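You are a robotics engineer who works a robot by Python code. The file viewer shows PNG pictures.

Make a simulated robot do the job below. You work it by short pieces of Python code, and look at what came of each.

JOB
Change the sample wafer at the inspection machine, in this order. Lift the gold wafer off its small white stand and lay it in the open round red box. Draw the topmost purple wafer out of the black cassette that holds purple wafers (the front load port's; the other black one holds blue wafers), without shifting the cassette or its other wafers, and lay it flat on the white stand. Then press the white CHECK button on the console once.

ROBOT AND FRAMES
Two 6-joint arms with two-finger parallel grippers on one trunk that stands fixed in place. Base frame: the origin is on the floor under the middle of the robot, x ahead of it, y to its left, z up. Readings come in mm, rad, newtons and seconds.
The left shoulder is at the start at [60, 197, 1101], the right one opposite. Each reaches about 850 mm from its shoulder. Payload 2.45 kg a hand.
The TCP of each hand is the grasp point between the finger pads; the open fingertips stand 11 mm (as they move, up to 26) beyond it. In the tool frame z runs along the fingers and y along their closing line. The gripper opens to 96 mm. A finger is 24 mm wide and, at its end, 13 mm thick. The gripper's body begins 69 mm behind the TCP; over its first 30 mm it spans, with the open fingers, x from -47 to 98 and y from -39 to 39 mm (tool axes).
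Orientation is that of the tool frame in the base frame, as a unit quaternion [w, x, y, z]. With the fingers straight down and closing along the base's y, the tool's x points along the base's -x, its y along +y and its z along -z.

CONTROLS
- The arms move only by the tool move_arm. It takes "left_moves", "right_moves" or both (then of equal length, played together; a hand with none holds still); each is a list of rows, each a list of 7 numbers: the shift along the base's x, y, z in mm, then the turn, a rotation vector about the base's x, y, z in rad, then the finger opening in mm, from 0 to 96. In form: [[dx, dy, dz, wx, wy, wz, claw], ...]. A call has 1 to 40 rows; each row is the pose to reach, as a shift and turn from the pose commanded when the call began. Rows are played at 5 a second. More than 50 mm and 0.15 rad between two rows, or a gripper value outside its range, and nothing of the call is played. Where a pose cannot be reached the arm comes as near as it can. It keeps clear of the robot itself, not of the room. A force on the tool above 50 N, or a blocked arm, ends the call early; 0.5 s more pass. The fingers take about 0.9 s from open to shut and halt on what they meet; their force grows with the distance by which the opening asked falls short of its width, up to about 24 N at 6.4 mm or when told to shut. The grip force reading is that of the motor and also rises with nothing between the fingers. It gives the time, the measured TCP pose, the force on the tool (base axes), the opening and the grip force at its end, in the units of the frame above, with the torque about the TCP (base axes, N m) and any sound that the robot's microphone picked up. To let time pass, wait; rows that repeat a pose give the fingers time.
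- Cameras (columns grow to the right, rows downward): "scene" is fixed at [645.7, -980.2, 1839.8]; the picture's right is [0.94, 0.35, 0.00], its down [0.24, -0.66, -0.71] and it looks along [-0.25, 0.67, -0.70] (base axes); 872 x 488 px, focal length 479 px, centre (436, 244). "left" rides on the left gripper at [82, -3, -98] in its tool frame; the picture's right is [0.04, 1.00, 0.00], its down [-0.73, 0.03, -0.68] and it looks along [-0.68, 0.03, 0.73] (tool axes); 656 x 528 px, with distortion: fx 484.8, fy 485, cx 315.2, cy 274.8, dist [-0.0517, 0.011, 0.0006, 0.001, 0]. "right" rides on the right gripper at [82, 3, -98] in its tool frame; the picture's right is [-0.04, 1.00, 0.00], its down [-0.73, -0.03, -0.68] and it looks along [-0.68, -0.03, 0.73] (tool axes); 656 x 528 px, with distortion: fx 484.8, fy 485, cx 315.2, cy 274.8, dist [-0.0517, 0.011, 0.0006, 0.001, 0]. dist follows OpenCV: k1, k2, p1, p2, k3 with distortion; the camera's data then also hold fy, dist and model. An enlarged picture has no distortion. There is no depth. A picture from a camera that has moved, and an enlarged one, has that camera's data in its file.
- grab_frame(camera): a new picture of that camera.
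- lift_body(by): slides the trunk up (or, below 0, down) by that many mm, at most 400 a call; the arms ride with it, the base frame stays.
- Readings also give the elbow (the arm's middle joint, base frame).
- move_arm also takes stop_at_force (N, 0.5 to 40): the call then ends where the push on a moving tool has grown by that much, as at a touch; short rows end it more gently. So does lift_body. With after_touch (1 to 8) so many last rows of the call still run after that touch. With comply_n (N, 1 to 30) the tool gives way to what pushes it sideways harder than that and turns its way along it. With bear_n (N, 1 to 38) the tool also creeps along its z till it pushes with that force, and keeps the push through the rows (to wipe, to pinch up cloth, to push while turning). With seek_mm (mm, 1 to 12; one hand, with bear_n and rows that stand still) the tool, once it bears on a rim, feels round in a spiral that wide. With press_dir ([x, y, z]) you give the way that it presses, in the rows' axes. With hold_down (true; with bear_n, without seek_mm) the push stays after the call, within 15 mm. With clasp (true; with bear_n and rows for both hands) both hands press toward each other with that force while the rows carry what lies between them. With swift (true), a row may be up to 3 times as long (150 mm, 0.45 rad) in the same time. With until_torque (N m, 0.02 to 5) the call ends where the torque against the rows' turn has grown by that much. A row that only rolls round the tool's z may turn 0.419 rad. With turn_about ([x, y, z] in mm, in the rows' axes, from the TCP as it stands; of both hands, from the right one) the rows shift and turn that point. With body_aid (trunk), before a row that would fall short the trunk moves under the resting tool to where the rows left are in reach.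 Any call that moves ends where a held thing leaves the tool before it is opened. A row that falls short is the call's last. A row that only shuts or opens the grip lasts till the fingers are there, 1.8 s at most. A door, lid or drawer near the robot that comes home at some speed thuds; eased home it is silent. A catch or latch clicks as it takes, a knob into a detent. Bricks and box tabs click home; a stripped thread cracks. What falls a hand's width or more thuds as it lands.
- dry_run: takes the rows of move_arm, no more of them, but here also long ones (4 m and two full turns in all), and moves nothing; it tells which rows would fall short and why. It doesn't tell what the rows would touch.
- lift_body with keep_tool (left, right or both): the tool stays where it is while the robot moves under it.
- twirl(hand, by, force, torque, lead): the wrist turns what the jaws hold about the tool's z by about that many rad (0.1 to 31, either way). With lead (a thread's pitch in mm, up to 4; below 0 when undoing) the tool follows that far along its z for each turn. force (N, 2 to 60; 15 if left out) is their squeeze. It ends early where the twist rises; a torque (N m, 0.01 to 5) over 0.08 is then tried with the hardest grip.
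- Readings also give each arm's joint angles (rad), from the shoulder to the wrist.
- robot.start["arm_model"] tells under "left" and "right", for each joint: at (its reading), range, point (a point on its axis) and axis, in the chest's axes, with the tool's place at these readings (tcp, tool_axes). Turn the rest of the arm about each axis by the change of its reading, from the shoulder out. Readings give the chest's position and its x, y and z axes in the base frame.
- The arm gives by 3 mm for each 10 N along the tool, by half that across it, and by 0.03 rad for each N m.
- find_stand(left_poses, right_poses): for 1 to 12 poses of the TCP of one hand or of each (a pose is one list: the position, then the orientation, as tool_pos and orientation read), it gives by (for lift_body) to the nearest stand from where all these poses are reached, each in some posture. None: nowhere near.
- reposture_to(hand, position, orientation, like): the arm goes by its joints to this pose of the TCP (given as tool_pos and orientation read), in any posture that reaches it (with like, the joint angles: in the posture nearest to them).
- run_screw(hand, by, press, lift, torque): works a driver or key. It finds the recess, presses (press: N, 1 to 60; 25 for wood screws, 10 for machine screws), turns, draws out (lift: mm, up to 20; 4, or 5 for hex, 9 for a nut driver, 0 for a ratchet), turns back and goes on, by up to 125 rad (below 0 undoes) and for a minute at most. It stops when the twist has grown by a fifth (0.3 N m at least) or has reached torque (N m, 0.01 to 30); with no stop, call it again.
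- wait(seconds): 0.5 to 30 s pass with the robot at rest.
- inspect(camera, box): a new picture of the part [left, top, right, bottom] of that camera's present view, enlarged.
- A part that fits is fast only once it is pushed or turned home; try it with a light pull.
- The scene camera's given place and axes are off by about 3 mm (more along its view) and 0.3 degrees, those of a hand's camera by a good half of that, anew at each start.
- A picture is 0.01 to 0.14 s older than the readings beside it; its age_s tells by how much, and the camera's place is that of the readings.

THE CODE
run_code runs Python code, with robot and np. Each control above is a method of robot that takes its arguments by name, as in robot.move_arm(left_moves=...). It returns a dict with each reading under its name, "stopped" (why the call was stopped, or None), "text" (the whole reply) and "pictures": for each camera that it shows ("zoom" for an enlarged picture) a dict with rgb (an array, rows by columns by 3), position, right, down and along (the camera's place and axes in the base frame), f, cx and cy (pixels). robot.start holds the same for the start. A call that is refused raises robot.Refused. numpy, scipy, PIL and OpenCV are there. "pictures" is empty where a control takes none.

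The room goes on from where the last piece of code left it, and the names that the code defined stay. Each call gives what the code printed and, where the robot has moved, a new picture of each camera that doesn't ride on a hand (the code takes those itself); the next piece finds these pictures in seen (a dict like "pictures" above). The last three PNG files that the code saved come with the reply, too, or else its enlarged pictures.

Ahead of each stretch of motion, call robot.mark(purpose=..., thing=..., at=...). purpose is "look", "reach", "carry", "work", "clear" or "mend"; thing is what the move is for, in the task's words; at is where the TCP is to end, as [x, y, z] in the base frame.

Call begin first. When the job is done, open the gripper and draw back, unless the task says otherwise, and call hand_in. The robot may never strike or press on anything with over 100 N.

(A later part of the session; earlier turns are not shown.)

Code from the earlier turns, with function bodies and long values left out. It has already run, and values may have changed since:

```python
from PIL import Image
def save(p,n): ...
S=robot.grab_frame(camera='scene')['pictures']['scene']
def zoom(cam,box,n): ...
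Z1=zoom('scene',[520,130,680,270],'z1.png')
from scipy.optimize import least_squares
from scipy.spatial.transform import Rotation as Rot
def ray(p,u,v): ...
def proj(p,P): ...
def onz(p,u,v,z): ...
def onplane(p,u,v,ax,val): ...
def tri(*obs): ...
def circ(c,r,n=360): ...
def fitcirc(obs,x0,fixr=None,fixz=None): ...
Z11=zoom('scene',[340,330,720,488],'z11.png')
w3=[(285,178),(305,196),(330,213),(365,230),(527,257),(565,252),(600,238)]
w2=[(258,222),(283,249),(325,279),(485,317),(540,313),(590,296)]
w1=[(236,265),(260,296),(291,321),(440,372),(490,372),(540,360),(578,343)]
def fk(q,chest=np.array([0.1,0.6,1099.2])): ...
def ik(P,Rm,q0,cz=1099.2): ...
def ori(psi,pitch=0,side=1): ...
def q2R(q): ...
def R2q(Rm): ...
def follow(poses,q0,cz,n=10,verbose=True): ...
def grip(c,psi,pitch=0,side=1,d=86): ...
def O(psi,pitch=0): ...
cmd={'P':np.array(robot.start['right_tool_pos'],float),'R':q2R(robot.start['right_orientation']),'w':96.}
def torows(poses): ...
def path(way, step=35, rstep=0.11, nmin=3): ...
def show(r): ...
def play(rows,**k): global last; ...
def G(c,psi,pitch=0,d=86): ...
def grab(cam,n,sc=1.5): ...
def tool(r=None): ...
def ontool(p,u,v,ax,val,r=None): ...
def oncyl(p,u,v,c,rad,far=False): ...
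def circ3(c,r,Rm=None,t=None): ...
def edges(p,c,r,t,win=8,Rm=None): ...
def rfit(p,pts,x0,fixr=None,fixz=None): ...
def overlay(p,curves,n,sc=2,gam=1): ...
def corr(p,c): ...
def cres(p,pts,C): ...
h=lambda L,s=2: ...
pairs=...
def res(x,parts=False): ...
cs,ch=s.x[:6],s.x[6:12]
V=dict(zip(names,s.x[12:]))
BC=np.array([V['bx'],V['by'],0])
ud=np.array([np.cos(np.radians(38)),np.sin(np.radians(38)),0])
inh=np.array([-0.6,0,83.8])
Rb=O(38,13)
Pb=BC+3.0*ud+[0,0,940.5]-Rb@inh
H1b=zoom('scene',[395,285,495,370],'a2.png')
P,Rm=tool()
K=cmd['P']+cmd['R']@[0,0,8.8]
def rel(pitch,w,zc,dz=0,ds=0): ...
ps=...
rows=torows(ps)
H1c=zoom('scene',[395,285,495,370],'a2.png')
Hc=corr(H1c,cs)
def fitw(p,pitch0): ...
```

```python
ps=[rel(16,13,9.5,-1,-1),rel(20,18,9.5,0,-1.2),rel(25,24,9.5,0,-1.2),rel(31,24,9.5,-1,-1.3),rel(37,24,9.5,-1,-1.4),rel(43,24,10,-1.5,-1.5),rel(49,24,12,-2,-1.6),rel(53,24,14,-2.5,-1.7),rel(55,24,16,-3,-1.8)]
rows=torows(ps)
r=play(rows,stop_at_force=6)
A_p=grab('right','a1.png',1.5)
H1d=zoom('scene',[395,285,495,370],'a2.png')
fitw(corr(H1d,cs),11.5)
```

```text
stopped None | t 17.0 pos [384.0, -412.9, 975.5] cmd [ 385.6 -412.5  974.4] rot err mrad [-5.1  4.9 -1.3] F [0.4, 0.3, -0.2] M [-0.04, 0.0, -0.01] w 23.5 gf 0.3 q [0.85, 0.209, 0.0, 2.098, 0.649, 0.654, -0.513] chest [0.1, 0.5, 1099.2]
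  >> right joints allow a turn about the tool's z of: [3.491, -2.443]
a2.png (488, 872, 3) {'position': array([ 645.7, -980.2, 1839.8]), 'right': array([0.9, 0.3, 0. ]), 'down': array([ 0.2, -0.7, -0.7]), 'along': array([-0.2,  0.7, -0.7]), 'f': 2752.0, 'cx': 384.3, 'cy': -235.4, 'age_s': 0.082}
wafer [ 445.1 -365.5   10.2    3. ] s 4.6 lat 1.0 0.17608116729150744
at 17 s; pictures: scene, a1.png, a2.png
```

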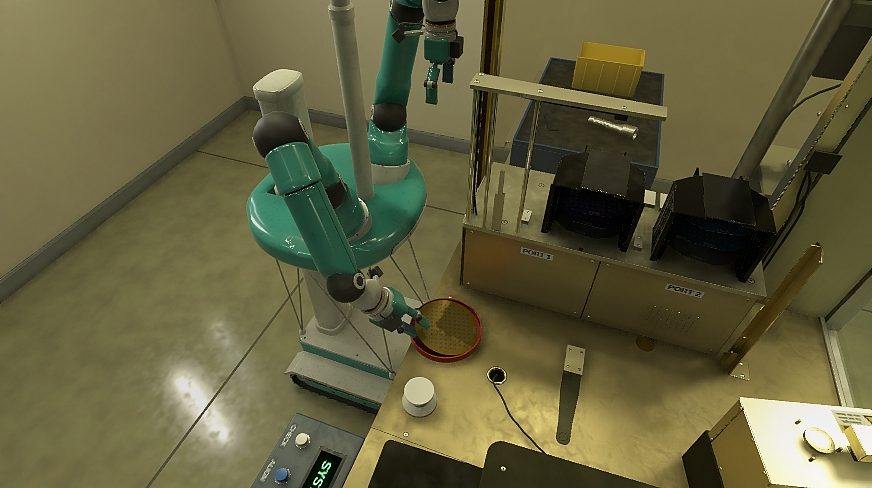

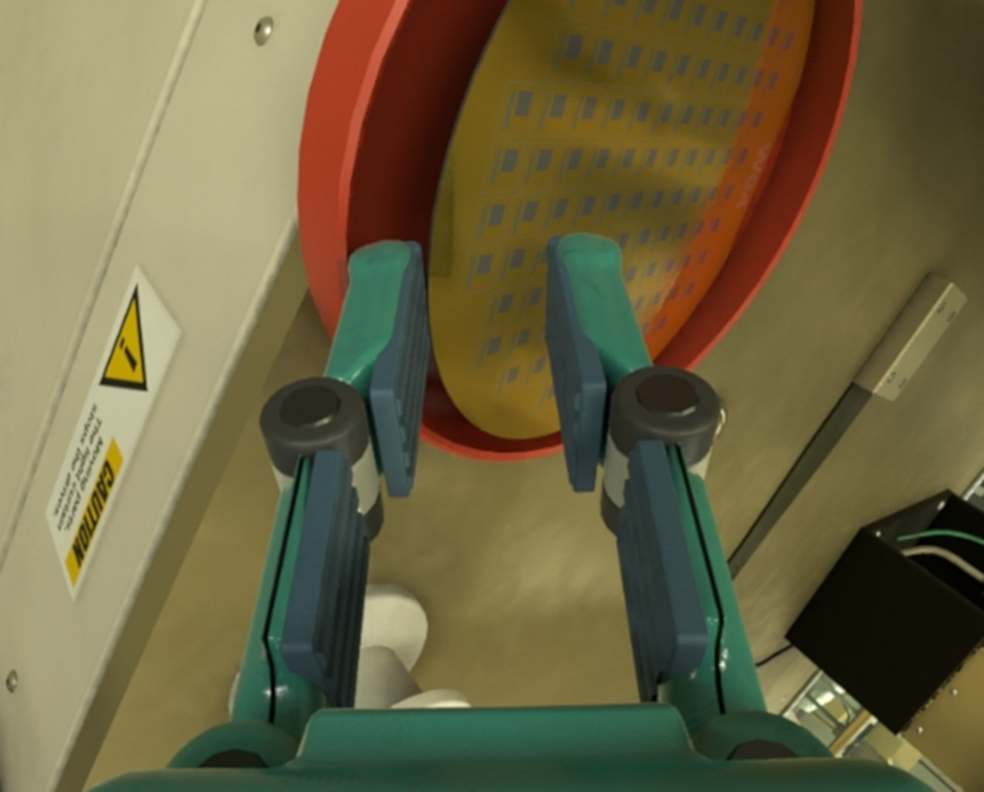

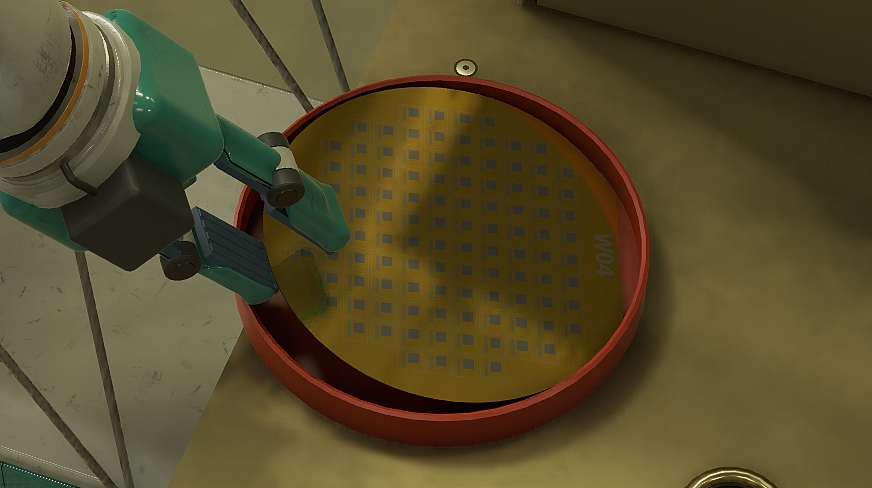

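```python
P0=cmd['P'].copy(); R0=cmd['R'].copy()
ps=[(P0-a*ud+[0,0,b],R0,24) for a,b in [(1.5,1.2),(3.5,2.5),(6,3.2),(9,4),(13,6),(17,11),(20,18)]]
robot.mark(purpose='clear',thing='gold wafer',at=[float(v) for v in ps[-1][0]])
r=play(torows(ps),stop_at_force=6)
A_p=grab('right','a1.png',1.5)
H1e=zoom('scene',[395,285,495,370],'a2.png')
p=corr(H1e,cs)
pts=edges(p,BC+3*ud+[0,0,929],75,np.r_[np.arange(50,150,4),np.arange(330,355,4)],win=9); print(rfit(p,pts,[*BC[:2],929,75],fixz=929,fixr=75))
```

```text
stopped None | t 19.1 pos [369.6, -424.2, 991.5] cmd [ 369.8 -424.8  992.4] rot err mrad [-4.5  1.8  0.1] F [0.2, -0.1, -0.3] M [0.02, 0.01, -0.03] w 23.5 gf 0.0 q [0.895, 0.162, 0.0, 2.082, 0.609, 0.728, -0.501] chest [0.1, 0.6, 1099.2]
  >> right joints allow a turn about the tool's z of: [3.491, -2.443]
a2.png (488, 872, 3) {'position': array([ 645.7, -980.2, 1839.8]), 'right': array([0.9, 0.3, 0. ]), 'down': array([ 0.2, -0.7, -0.7]), 'along': array([-0.2,  0.7, -0.7]), 'f': 2752.0, 'cx': 384.3, 'cy': -235.4, 'age_s': 0.066}
(array([ 444.4, -367.1,  929. ,   75. ]), 0.06)
at 19 s; pictures: scene, a1.png, a2.png
```

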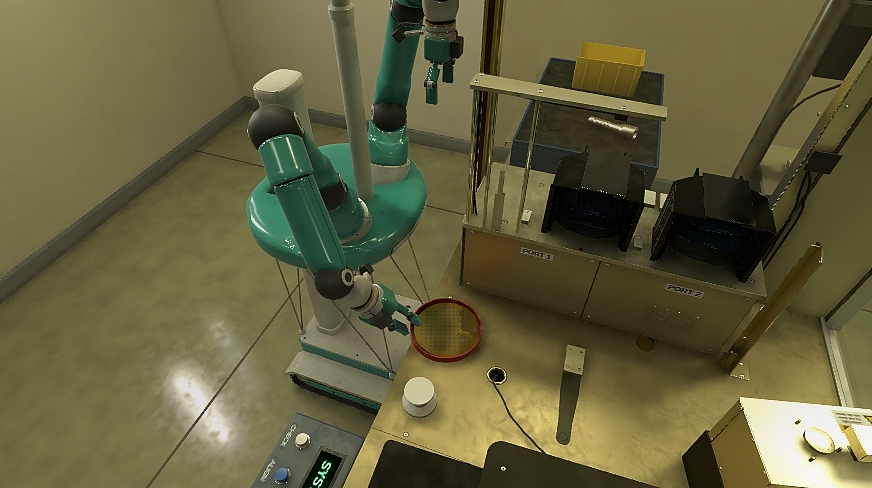

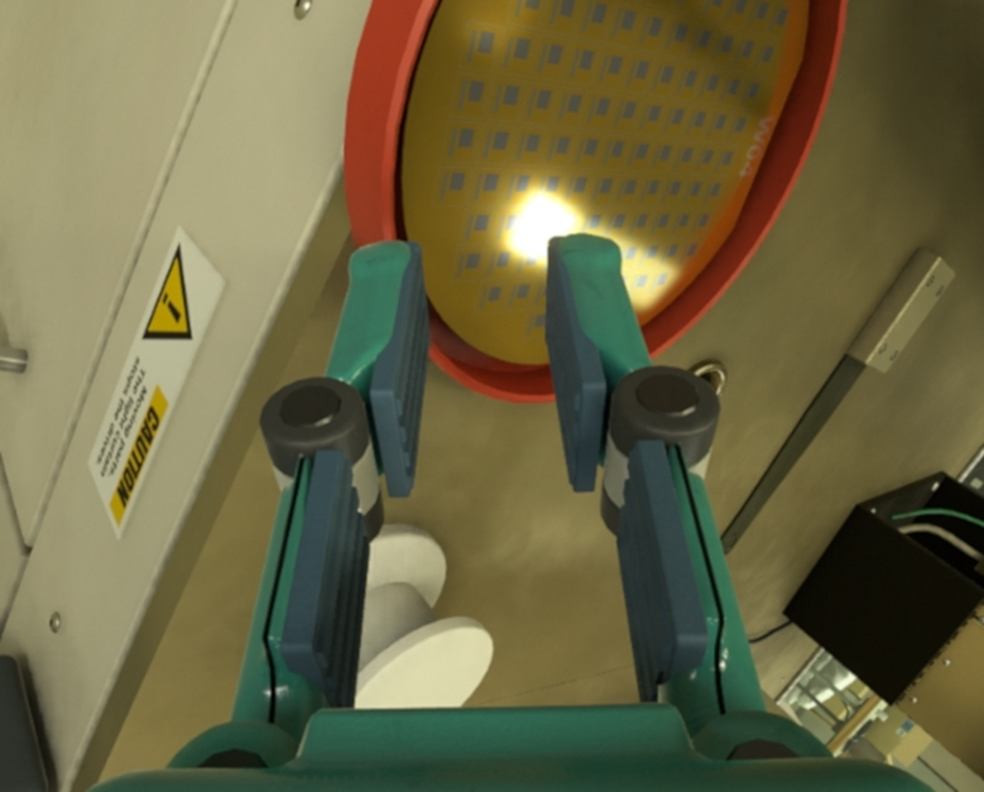

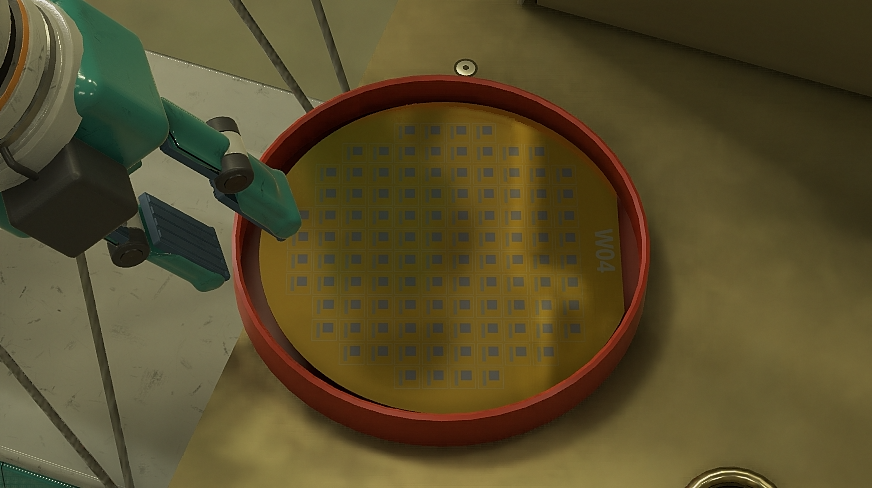

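```python
for pp in pairs[:5]:
    print(tri(*[(corr(p,cs if k=='s' else ch),u,w) for k,p,u,w in pp]))
C0=zoom('scene',[535,170,650,260],'c0.png'); Cc=corr(C0,cs); Sc=corr(S,cs)
print('port face on bench',onz(corr(Z11,cs),553,98,920),onz(corr(Z11,cs),280,24,920))
print('screws on that face',onplane(corr(Z1,cs),409,459,1,onz(corr(Z11,cs),553,98,920)[1]))
for zp in (1140,1145,1150):
    print(zp,[ (n,onz(Cc,u,v,zp)[:2].round(1).tolist()) for n,(u,v) in dict(casL=(156,338),casR=(617,446),dot=(373,429),edge1=(0,353),rod=(31,338)).items()], onz(Sc,496,230,zp))
Cg=dict(Cc); Cg['rgb']=np.uint8(255*np.clip(C0['rgb']/255*1.5,0,1)**0.55)
for w in (w3,w2,w1):
    for z in range(1155,1240,3):
        x,e=rfit(Cc,w,[686,-140,z,75],fixr=75,fixz=z)
        if abs(x[1]+146)<8: print('   ',z,x[:2],e)
    print()
save(Cg,'c0.png')
C1=zoom('scene',[450,60,680,270],'c1.png')
```

```text
(array([ 712.9, -227.1,  936.6]), [0.4, 0.4])
(array([ 744.1, -227.5,  936.5]), [0.2, 0.2])
(array([ 713.4, -227.1, 1112. ]), [0.0, 0.0])
(array([ 744.3, -226.6, 1111.6]), [0.0, 0.0])
(array([ 419. , -269.5,  920.3]), [0.0, 0.0])
c0.png (488, 872, 3) {'position': array([ 645.7, -980.2, 1839.8]), 'right': array([0.9, 0.3, 0. ]), 'down': array([ 0.2, -0.7, -0.7]), 'along': array([-0.2,  0.7, -0.7]), 'f': 2599.1, 'cx': -412.6, 'cy': 401.2, 'age_s': 0.066}
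port face on bench [ 730.  -223.4  920. ] [ 435.5 -225.7  920. ]
screws on that face [ 713.7 -223.4 1108.4]
1140 [('casL', [597.0, -206.7]), ('casR', [771.8, -205.5]), ('dot', [684.2, -228.2]), ('edge1', [541.5, -236.2]), ('rod', [550.9, -223.7])] [ 505.4 -232.6 1140. ]
1145 [('casL', [597.3, -212.2]), ('casR', [770.9, -211.1]), ('dot', [683.9, -233.6]), ('edge1', [542.2, -241.6]), ('rod', [551.6, -229.1])] [ 506.4 -238.  1145. ]
1150 [('casL', [597.6, -217.8]), ('casR', [769.9, -216.6]), ('dot', [683.6, -238.9]), ('edge1', [543.0, -246.9]), ('rod', [552.2, -234.5])] [ 507.4 -243.3 1150. ]
    1218 [ 684.2 -138.2] 0.07
    1221 [ 684.  -141.8] 0.08
    1224 [ 683.8 -145.5] 0.14
    1227 [ 683.7 -149.1] 0.15
    1230 [ 683.5 -152.8] 0.19

    1191 [ 684.8 -141.4] 0.09
    1194 [ 684.7 -144.9] 0.11
    1197 [ 684.5 -148.3] 0.16
    1200 [ 684.5 -151.8] 0.23

    1161 [ 684.  -138.9] 0.2
    1164 [ 683.9 -142.2] 0.17
    1167 [ 683.8 -145.6] 0.2
    1170 [ 683.8 -148.9] 0.11
    1173 [ 683.7 -152.2] 0.08

c1.png (488, 872, 3) {'position': array([ 645.7, -980.2, 1839.8]), 'right': array([0.9, 0.3, 0. ]), 'down': array([ 0.2, -0.7, -0.7]), 'along': array([-0.2,  0.7, -0.7]), 'f': 1113.9, 'cx': 136.2, 'cy': 427.6, 'age_s': 0.066}
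at 19 s; pictures: c0.png, c1.png
```

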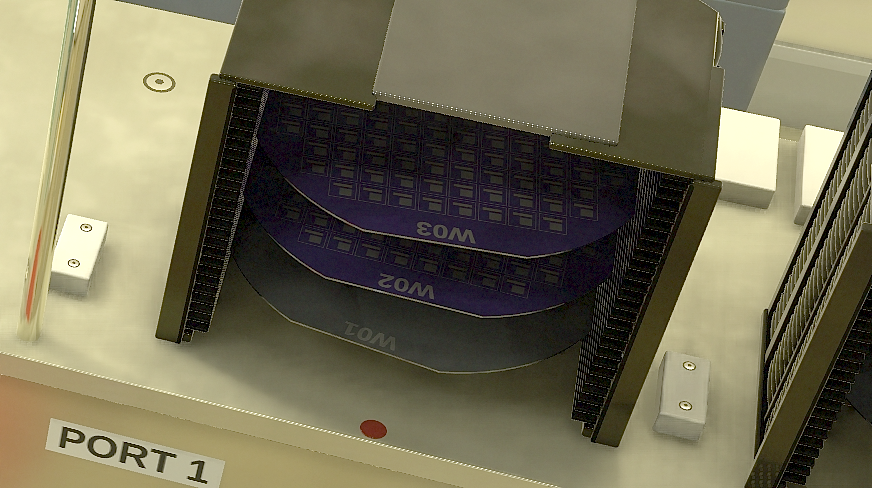

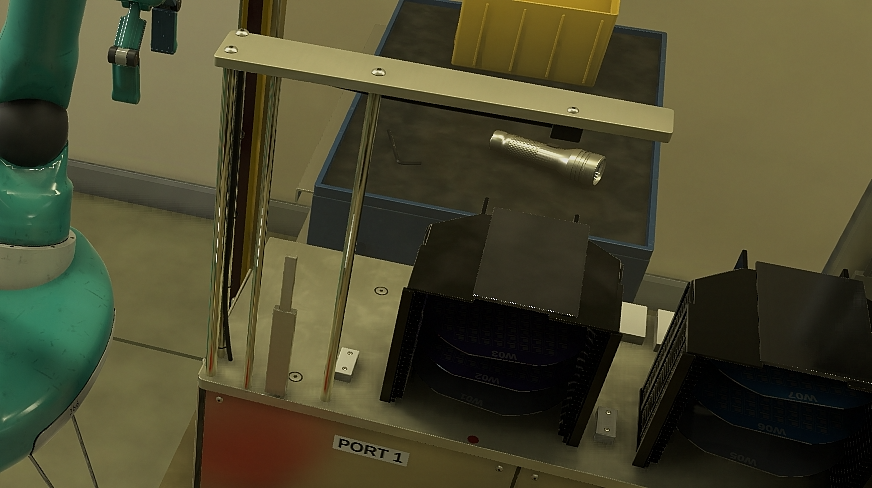

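```python
PC=np.array([684,-146,1223.])
way=[(np.array([425,-425,1120.]),O(45,32),20),(np.array([565,-355,1213.]),O(62,5),14),(*G(PC,70,0,132),14)]
rows=path(way,step=40,rstep=0.12); print(len(rows),robot.dry_run(right_moves=rows)['text'])
# clearance of camera corner and fingertips toward the port
ym=-1e9
for e in rows:
    Rm=Rot.from_rotvec(e[3:6]).as_matrix()@cmd['R']; P=cmd['P']+e[:3]
    ym=max(ym,(P+Rm@[98,0,-80])[1],(P+Rm@[118,0,-110])[1])
print('camera max y',ym)
robot.mark(purpose='reach',thing='topmost purple wafer',at=[float(v) for v in G(PC,70,0,82)[0]])
r=play(rows); r_c0=last
D0=grab('right','d0.png',1.5)
def bright(p,n,g=1.5,gam=.55): Image.fromarray(np.uint8(255*np.clip(p['rgb']/255*g,0,1)**gam)).resize((int(p['rgb'].shape[1]*1.5),int(p['rgb'].shape[0]*1.5)),Image.LANCZOS).save(n)
bright(D0,'d0.png')
D1=zoom('right',[200,0,440,300],'d1.png'); bright(D1,'d1.png')
D2=zoom('scene',[500,160,660,290],'d2.png'); bright(D2,'d2.png',1.2,.7)
```

```text
18 every row is in reach
camera max y -311.696861560697
stopped None | t 23.2 pos [637.7, -269.4, 1221.7] cmd [ 638.9 -270.  1223. ] rot err mrad [-4.2  0.7 -0.5] F [0.5, -1.0, 0.2] M [0.01, 0.02, 0.01] w 13.5 gf 0.1 q [0.415, 0.777, 0.0, 0.922, 1.237, 1.571, -0.258] chest [0.2, 0.7, 1099.2]
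  >> right joints allow a turn about the tool's z of: [3.142, -2.618]
d1.png (527, 656, 3) {'position': array([ 527.7, -333.7, 1225.9]), 'right': array([ 0., -0.,  1.]), 'down': array([ 0.5, -0.9, -0. ]), 'along': array([ 0.9,  0.5, -0. ]), 'f': 836.6, 'cx': 319.9, 'cy': 483.6, 'age_s': 0.045}
d2.png (488, 872, 3) {'position': array([ 645.7, -980.2, 1839.8]), 'right': array([0.9, 0.3, 0. ]), 'down': array([ 0.2, -0.7, -0.7]), 'along': array([-0.2,  0.7, -0.7]), 'f': 1799.4, 'cx': -104.6, 'cy': 315.3, 'age_s': 0.111}
at 23 s; pictures: scene, d0.png, d1.png, d2.png
```

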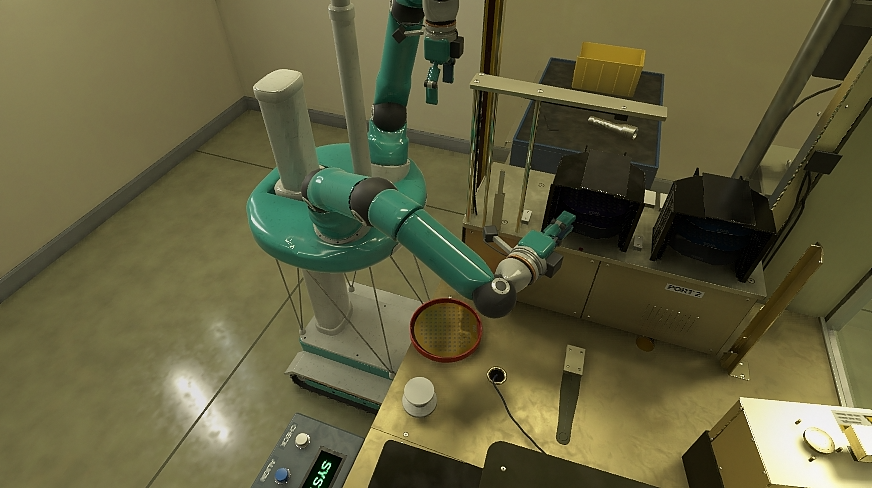

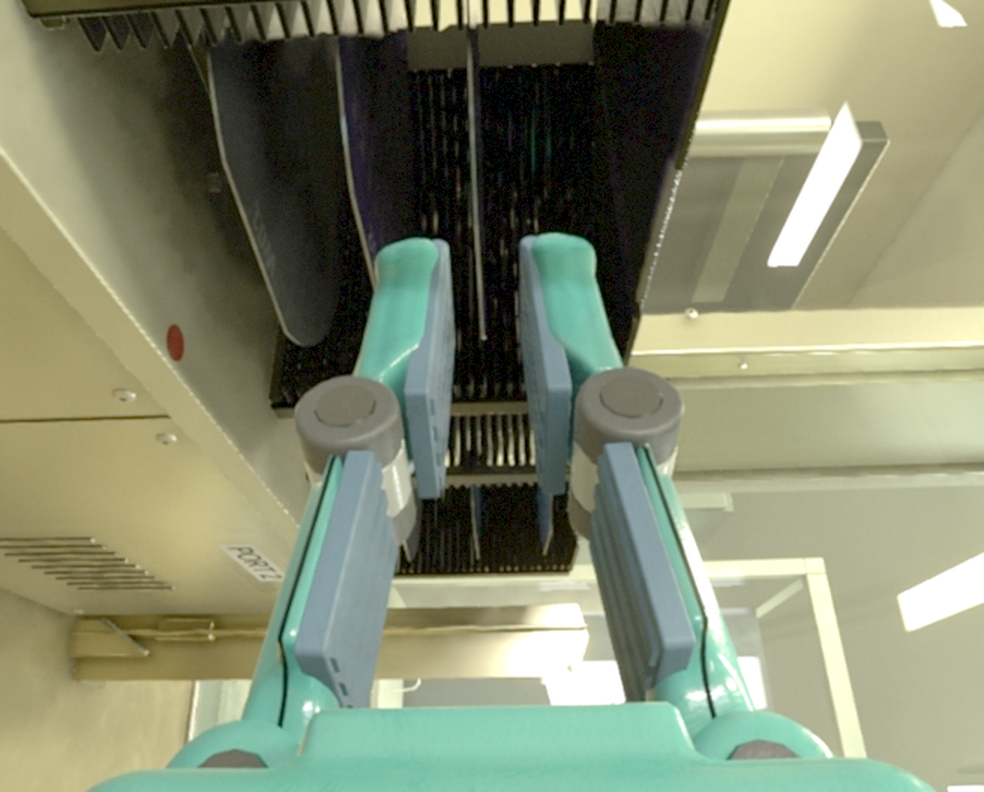

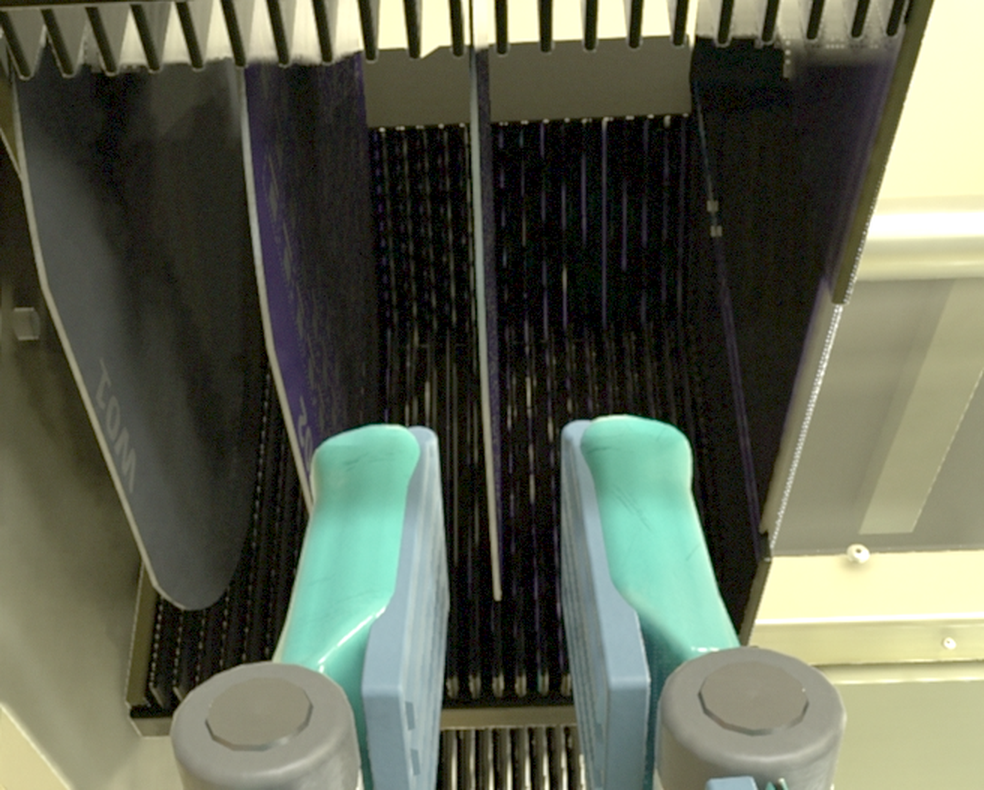

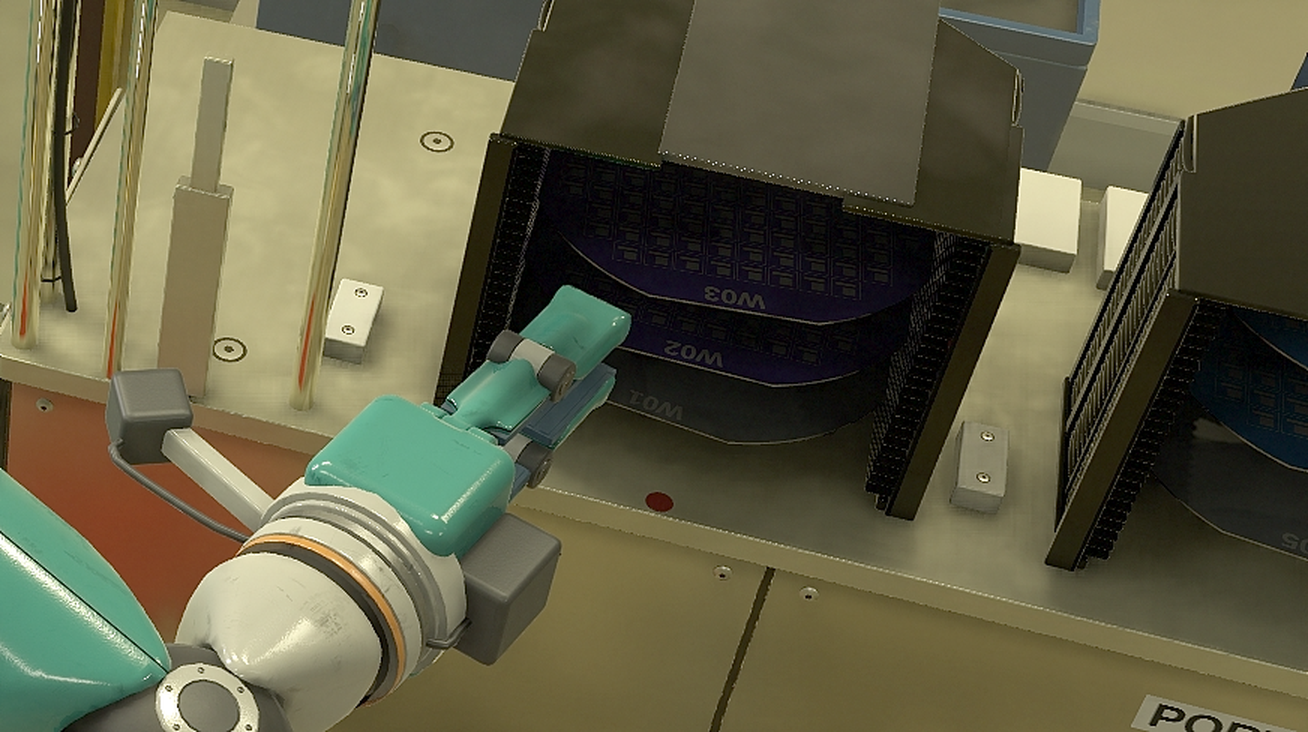

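```python
Dc=corr(D1,ch); g=lambda u,v:h([(u,v)],1.5)[0]
print('red dot',tri((corr(D0,ch),*g(175,342)),(Cc,373,429)))
print('W01 flat corners',tri((Dc,*g(47,292)),(Cc,291,321)),tri((Dc,*g(155,585)),(Cc,440,372)),tri((Dc,*g(144,560)),(Cc,440,372)))
for u,v in [(473,100),(481,300),(488,450),(498,598)]:
    X=oncyl(Dc,*g(u,v),PC,75); P,Rm=tool(); print(X,Rm.T@(X-P))
print('finger mid',ontool(Dc,*g(439,445),0,11),ontool(Dc,*g(561,440),0,11),ontool(Dc,*g(449,603),0,-11),ontool(Dc,*g(560,600),0,-11))
print('tangent dist',np.linalg.norm(oncyl(Dc,*g(498,599),PC,0)[:2]-PC[:2]))
E1=zoom('right',[270,0,360,75],'e1.png'); bright(E1,'e1.png',1.2,.6)
E2=zoom('right',[270,140,380,290],'e2.png'); bright(E2,'e2.png',1.2,.6)
```

```text
red dot (array([ 684.1, -230.7, 1141.7]), [0.5, 0.5])
W01 flat corners (array([ 645.4, -208.8, 1165.2]), [0.9, 0.9]) (array([ 702.1, -216.3, 1164.4]), [0.6, 0.6]) (array([ 702.3, -211.7, 1161.4]), [0.2, 0.2])
[ 629.5 -197.5 1220.2] [32.3 -1.2 64.7]
[ 647.6 -211.6 1220.3] [10.5 -1.1 57.7]
[ 667.8 -219.2 1220.5] [-11.   -1.   57.4]
[ 709.5 -216.5 1220.8] [-49.3  -0.6  74.3]
finger mid [11.  -5.6 21. ] [11.   7.4 21.2] [-11.   -5.8  22.4] [-11.    7.4  22.3]
tangent dist 73.18517070157213
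e1.png (527, 656, 3) {'position': array([ 527.7, -333.7, 1225.9]), 'right': array([ 0., -0.,  1.]), 'down': array([ 0.5, -0.9, -0. ]), 'along': array([ 0.9,  0.5, -0. ]), 'f': 3276.1, 'cx': 330.2, 'cy': 1889.6, 'age_s': 0.045}
e2.png (527, 656, 3) {'position': array([ 527.7, -333.7, 1225.9]), 'right': array([ 0., -0.,  1.]), 'down': array([ 0.5, -0.9, -0. ]), 'along': array([ 0.9,  0.5, -0. ]), 'f': 1697.8, 'cx': 293.6, 'cy': 474.1, 'age_s': 0.045}
at 23 s; pictures: e1.png, e2.png
```

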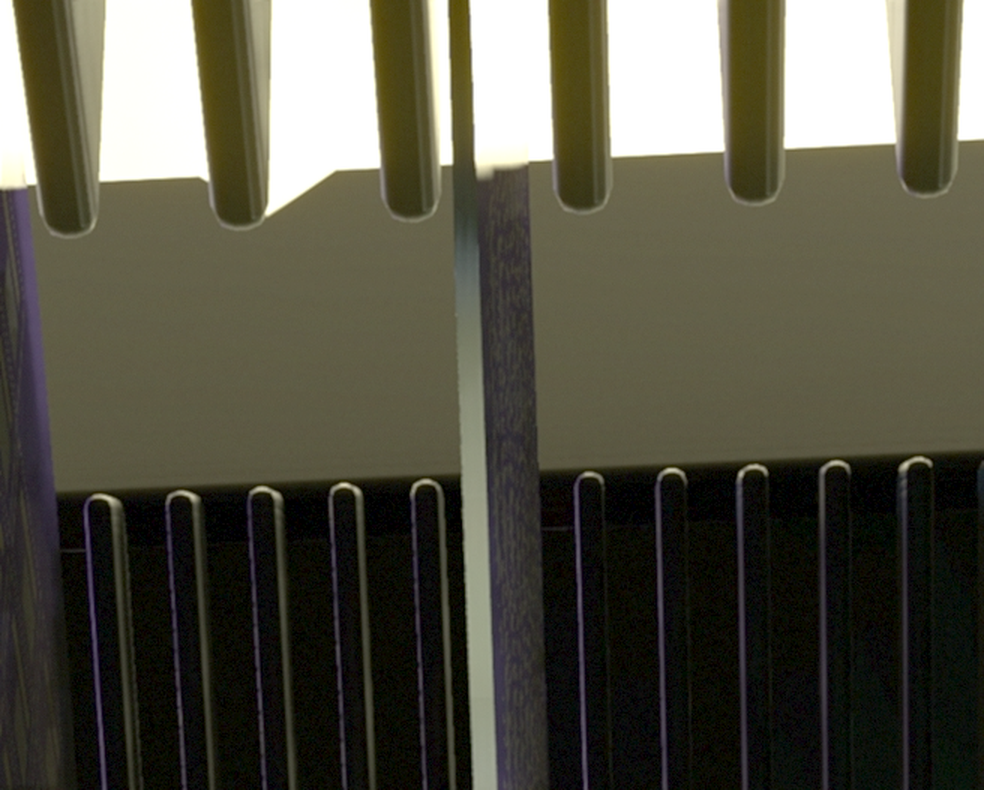

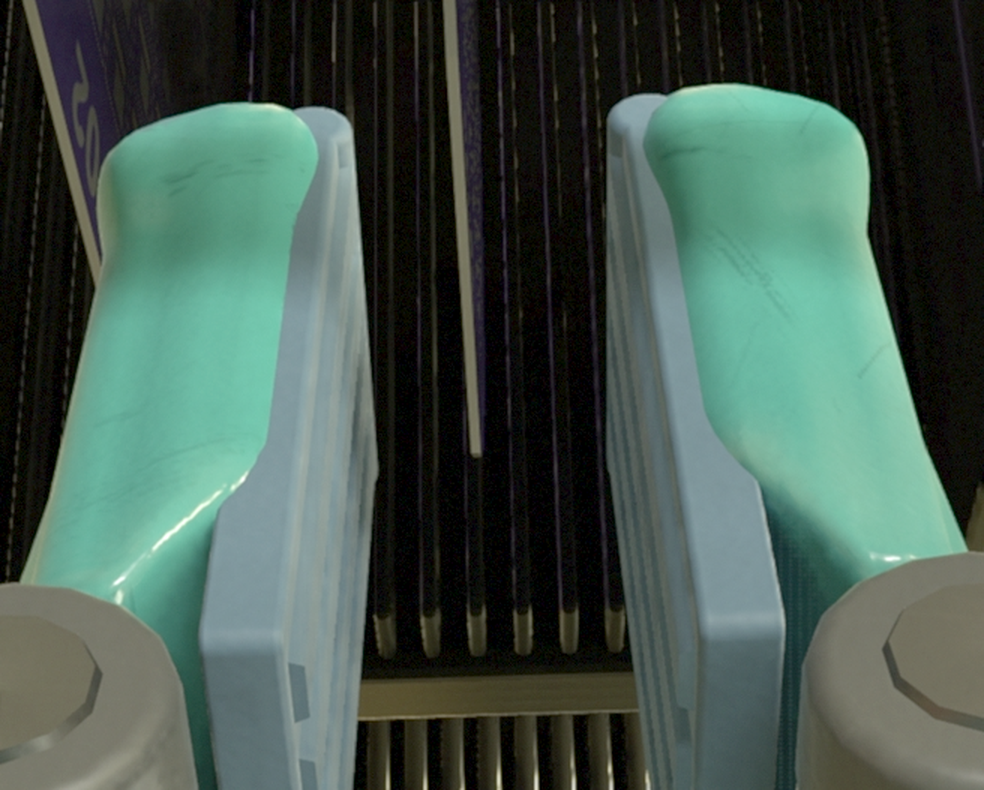

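```python
PC=np.array([684.3,-142.5,1222.7])
r=play(path([(*G(PC,70,-0.35,83),14)],step=12),stop_at_force=4); r_c1=last
E2=zoom('right',[270,140,380,290],'e2.png'); bright(E2,'e2.png',1.2,.6)
D0b=grab('right','d0.png'); bright(D0b,'d0.png')
D2b=zoom('scene',[500,160,660,290],'d2.png'); bright(D2b,'d2.png',1.2,.7)
```

```text
stopped None | t 26.4 pos [653.3, -219.1, 1222.0] cmd [ 655.9 -220.5 1222.2] rot err mrad [-2.   7.2 -0.8] F [-1.1, -0.7, 0.3] M [0.0, 0.01, 0.02] w 13.5 gf 0.0 q [0.326, 0.775, 0.0, 0.99, 1.258, 1.468, -0.29] chest [0.3, 0.6, 1099.2]
  >> right joints allow a turn about the tool's z of: [3.142, -2.618]
e2.png (527, 656, 3) {'position': array([ 544.3, -283.3, 1224.4]), 'right': array([ 0., -0.,  1.]), 'down': array([ 0.5, -0.9, -0. ]), 'along': array([ 0.9,  0.5, -0. ]), 'f': 1697.8, 'cx': 293.6, 'cy': 474.1, 'age_s': 0.041}
d2.png (488, 872, 3) {'position': array([ 645.7, -980.2, 1839.8]), 'right': array([0.9, 0.3, 0. ]), 'down': array([ 0.2, -0.7, -0.7]), 'along': array([-0.2,  0.7, -0.7]), 'f': 1799.4, 'cx': -104.6, 'cy': 315.3, 'age_s': 0.107}
at 26 s; pictures: scene, e2.png, d0.png, d2.png
```

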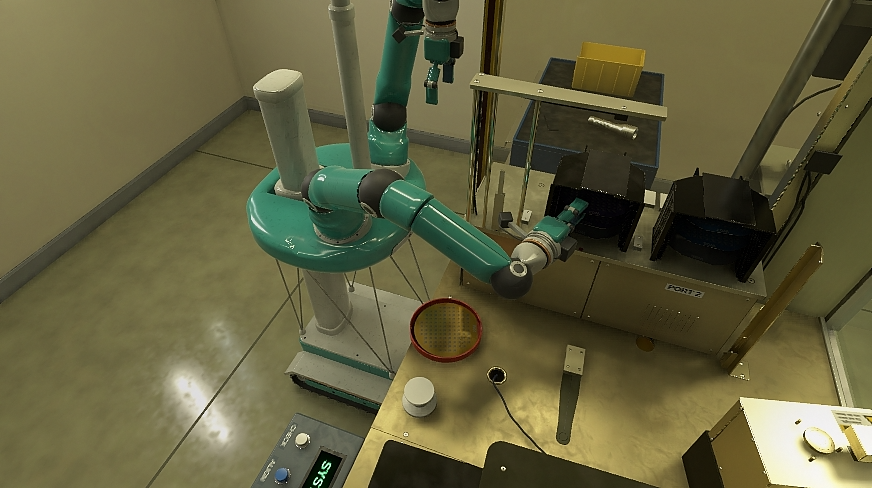

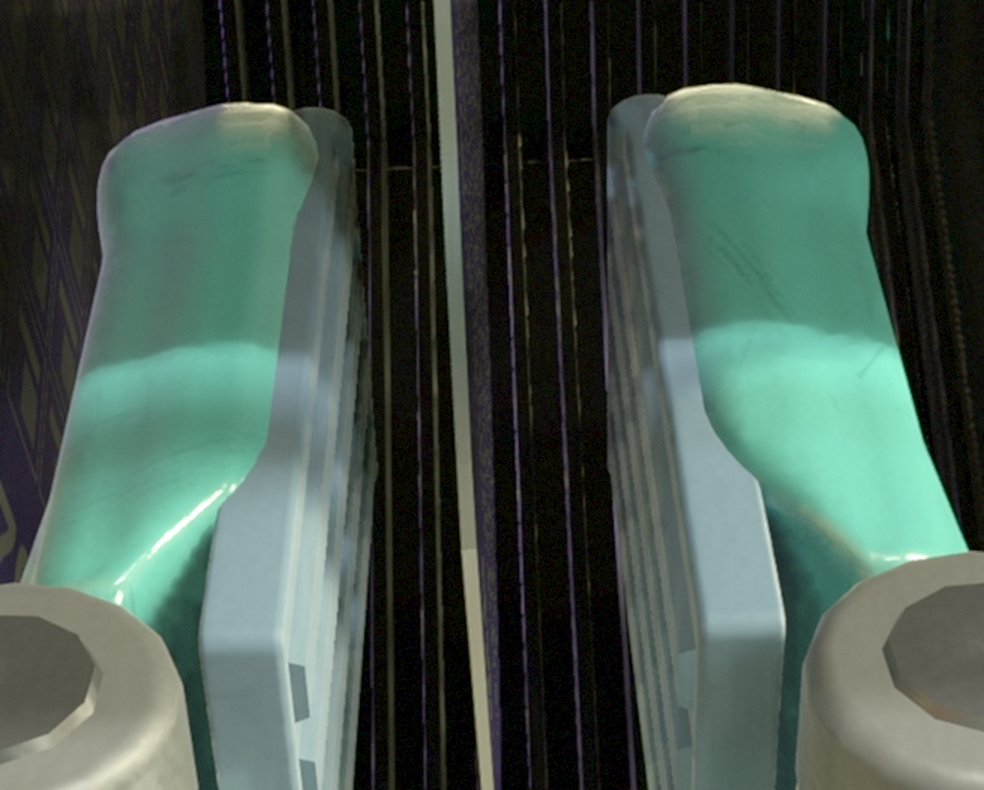

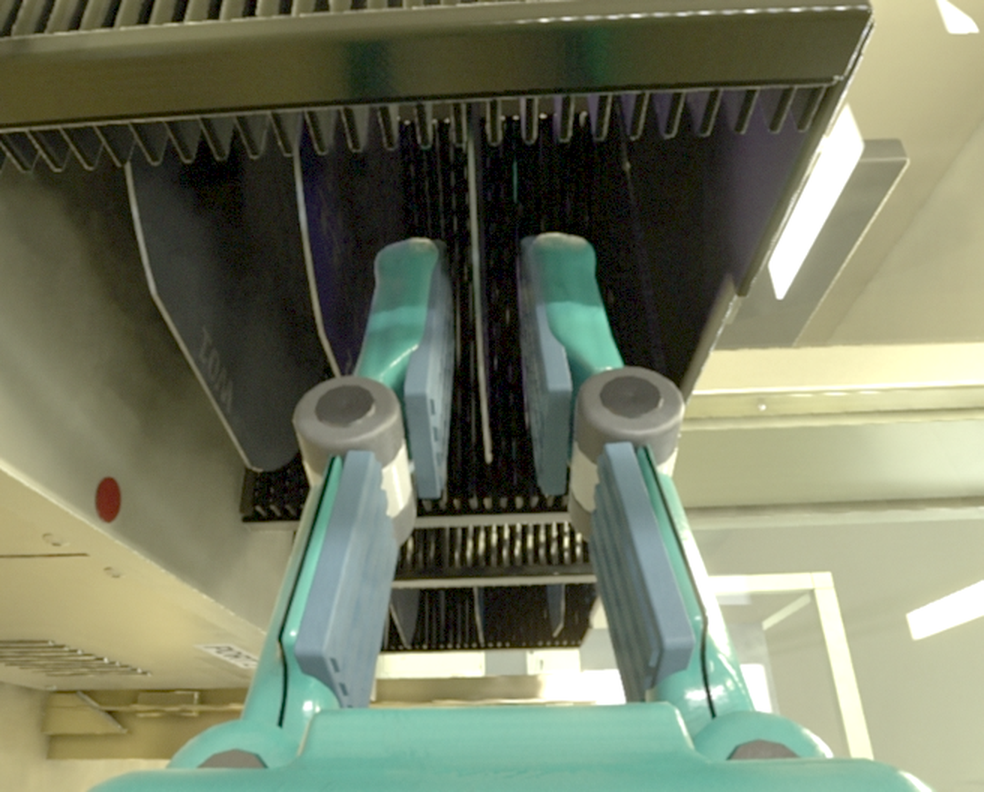

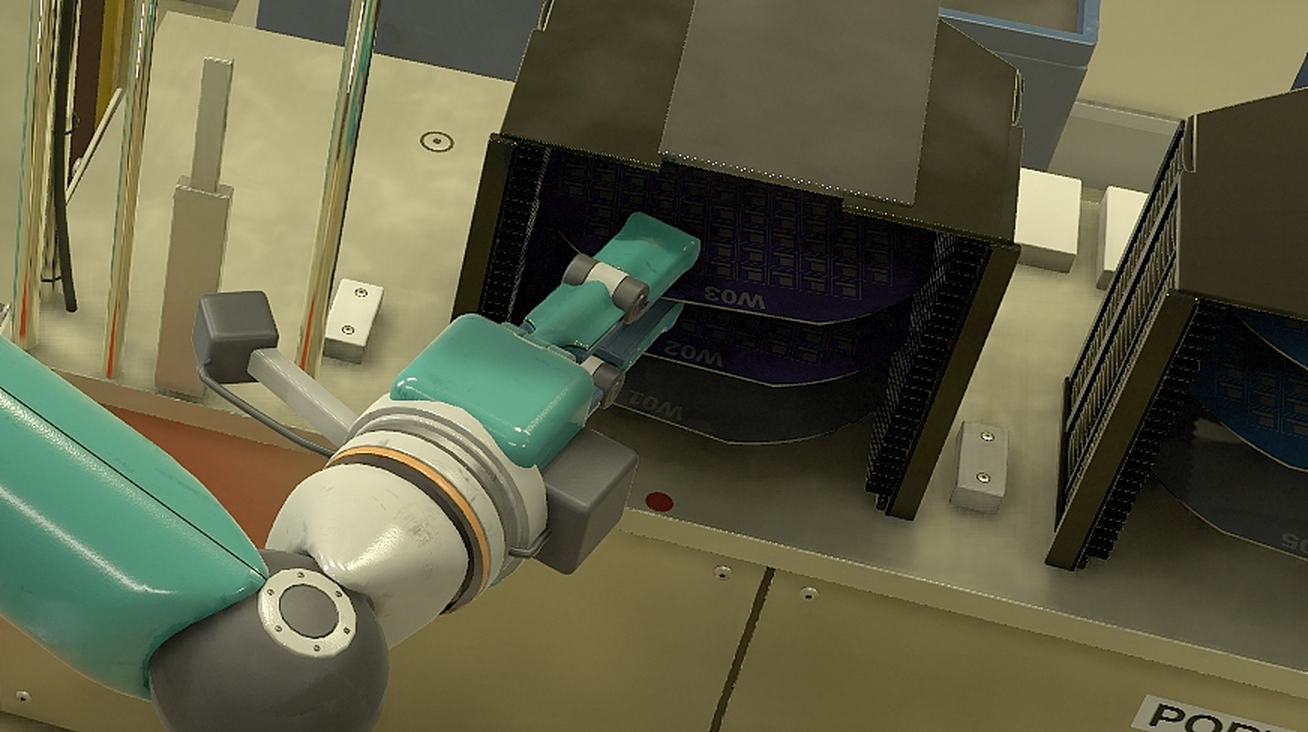

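```python
E1a=zoom('right',[275,55,365,130],'e1.png'); bright(E1a,'e1.png',1.6,.55)
r=play([[0,0,-0.4,0,0,0,14],[0,0,-0.4,0,0,0,0]]); r_c2=last
E1b=zoom('right',[275,55,365,130],'e2.png'); bright(E1b,'e2.png',1.6,.55)
D2c=zoom('scene',[500,160,660,290],'d2.png'); bright(D2c,'d2.png',1.2,.7)
```

```text
e1.png (527, 656, 3) {'position': array([ 544.3, -283.3, 1224.4]), 'right': array([ 0., -0.,  1.]), 'down': array([ 0.5, -0.9, -0. ]), 'along': array([ 0.9,  0.5, -0. ]), 'f': 3324.4, 'cx': 295.6, 'cy': 1524.6, 'age_s': 0.041}
stopped None | t 27.3 pos [653.1, -219.3, 1221.5] cmd [ 655.9 -220.5 1221.8] rot err mrad [-2.   7.2 -0.8] F [-0.4, 0.5, -0.4] M [-0.02, 0.0, -0.01] w 0.7 gf 19.6 q [0.326, 0.775, 0.0, 0.991, 1.258, 1.468, -0.29] chest [0.4, 0.6, 1099.2]
  >> right joints allow a turn about the tool's z of: [3.142, -2.618]
e2.png (527, 656, 3) {'position': array([ 544.1, -283.6, 1224. ]), 'right': array([ 0., -0.,  1.]), 'down': array([ 0.5, -0.9, -0. ]), 'along': array([ 0.9,  0.5, -0. ]), 'f': 3324.4, 'cx': 295.6, 'cy': 1524.6, 'age_s': 0.027}
d2.png (488, 872, 3) {'position': array([ 645.7, -980.2, 1839.8]), 'right': array([0.9, 0.3, 0. ]), 'down': array([ 0.2, -0.7, -0.7]), 'along': array([-0.2,  0.7, -0.7]), 'f': 1799.4, 'cx': -104.6, 'cy': 315.3, 'age_s': 0.06}
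at 27 s; pictures: scene, e1.png, e2.png, d2.png
```

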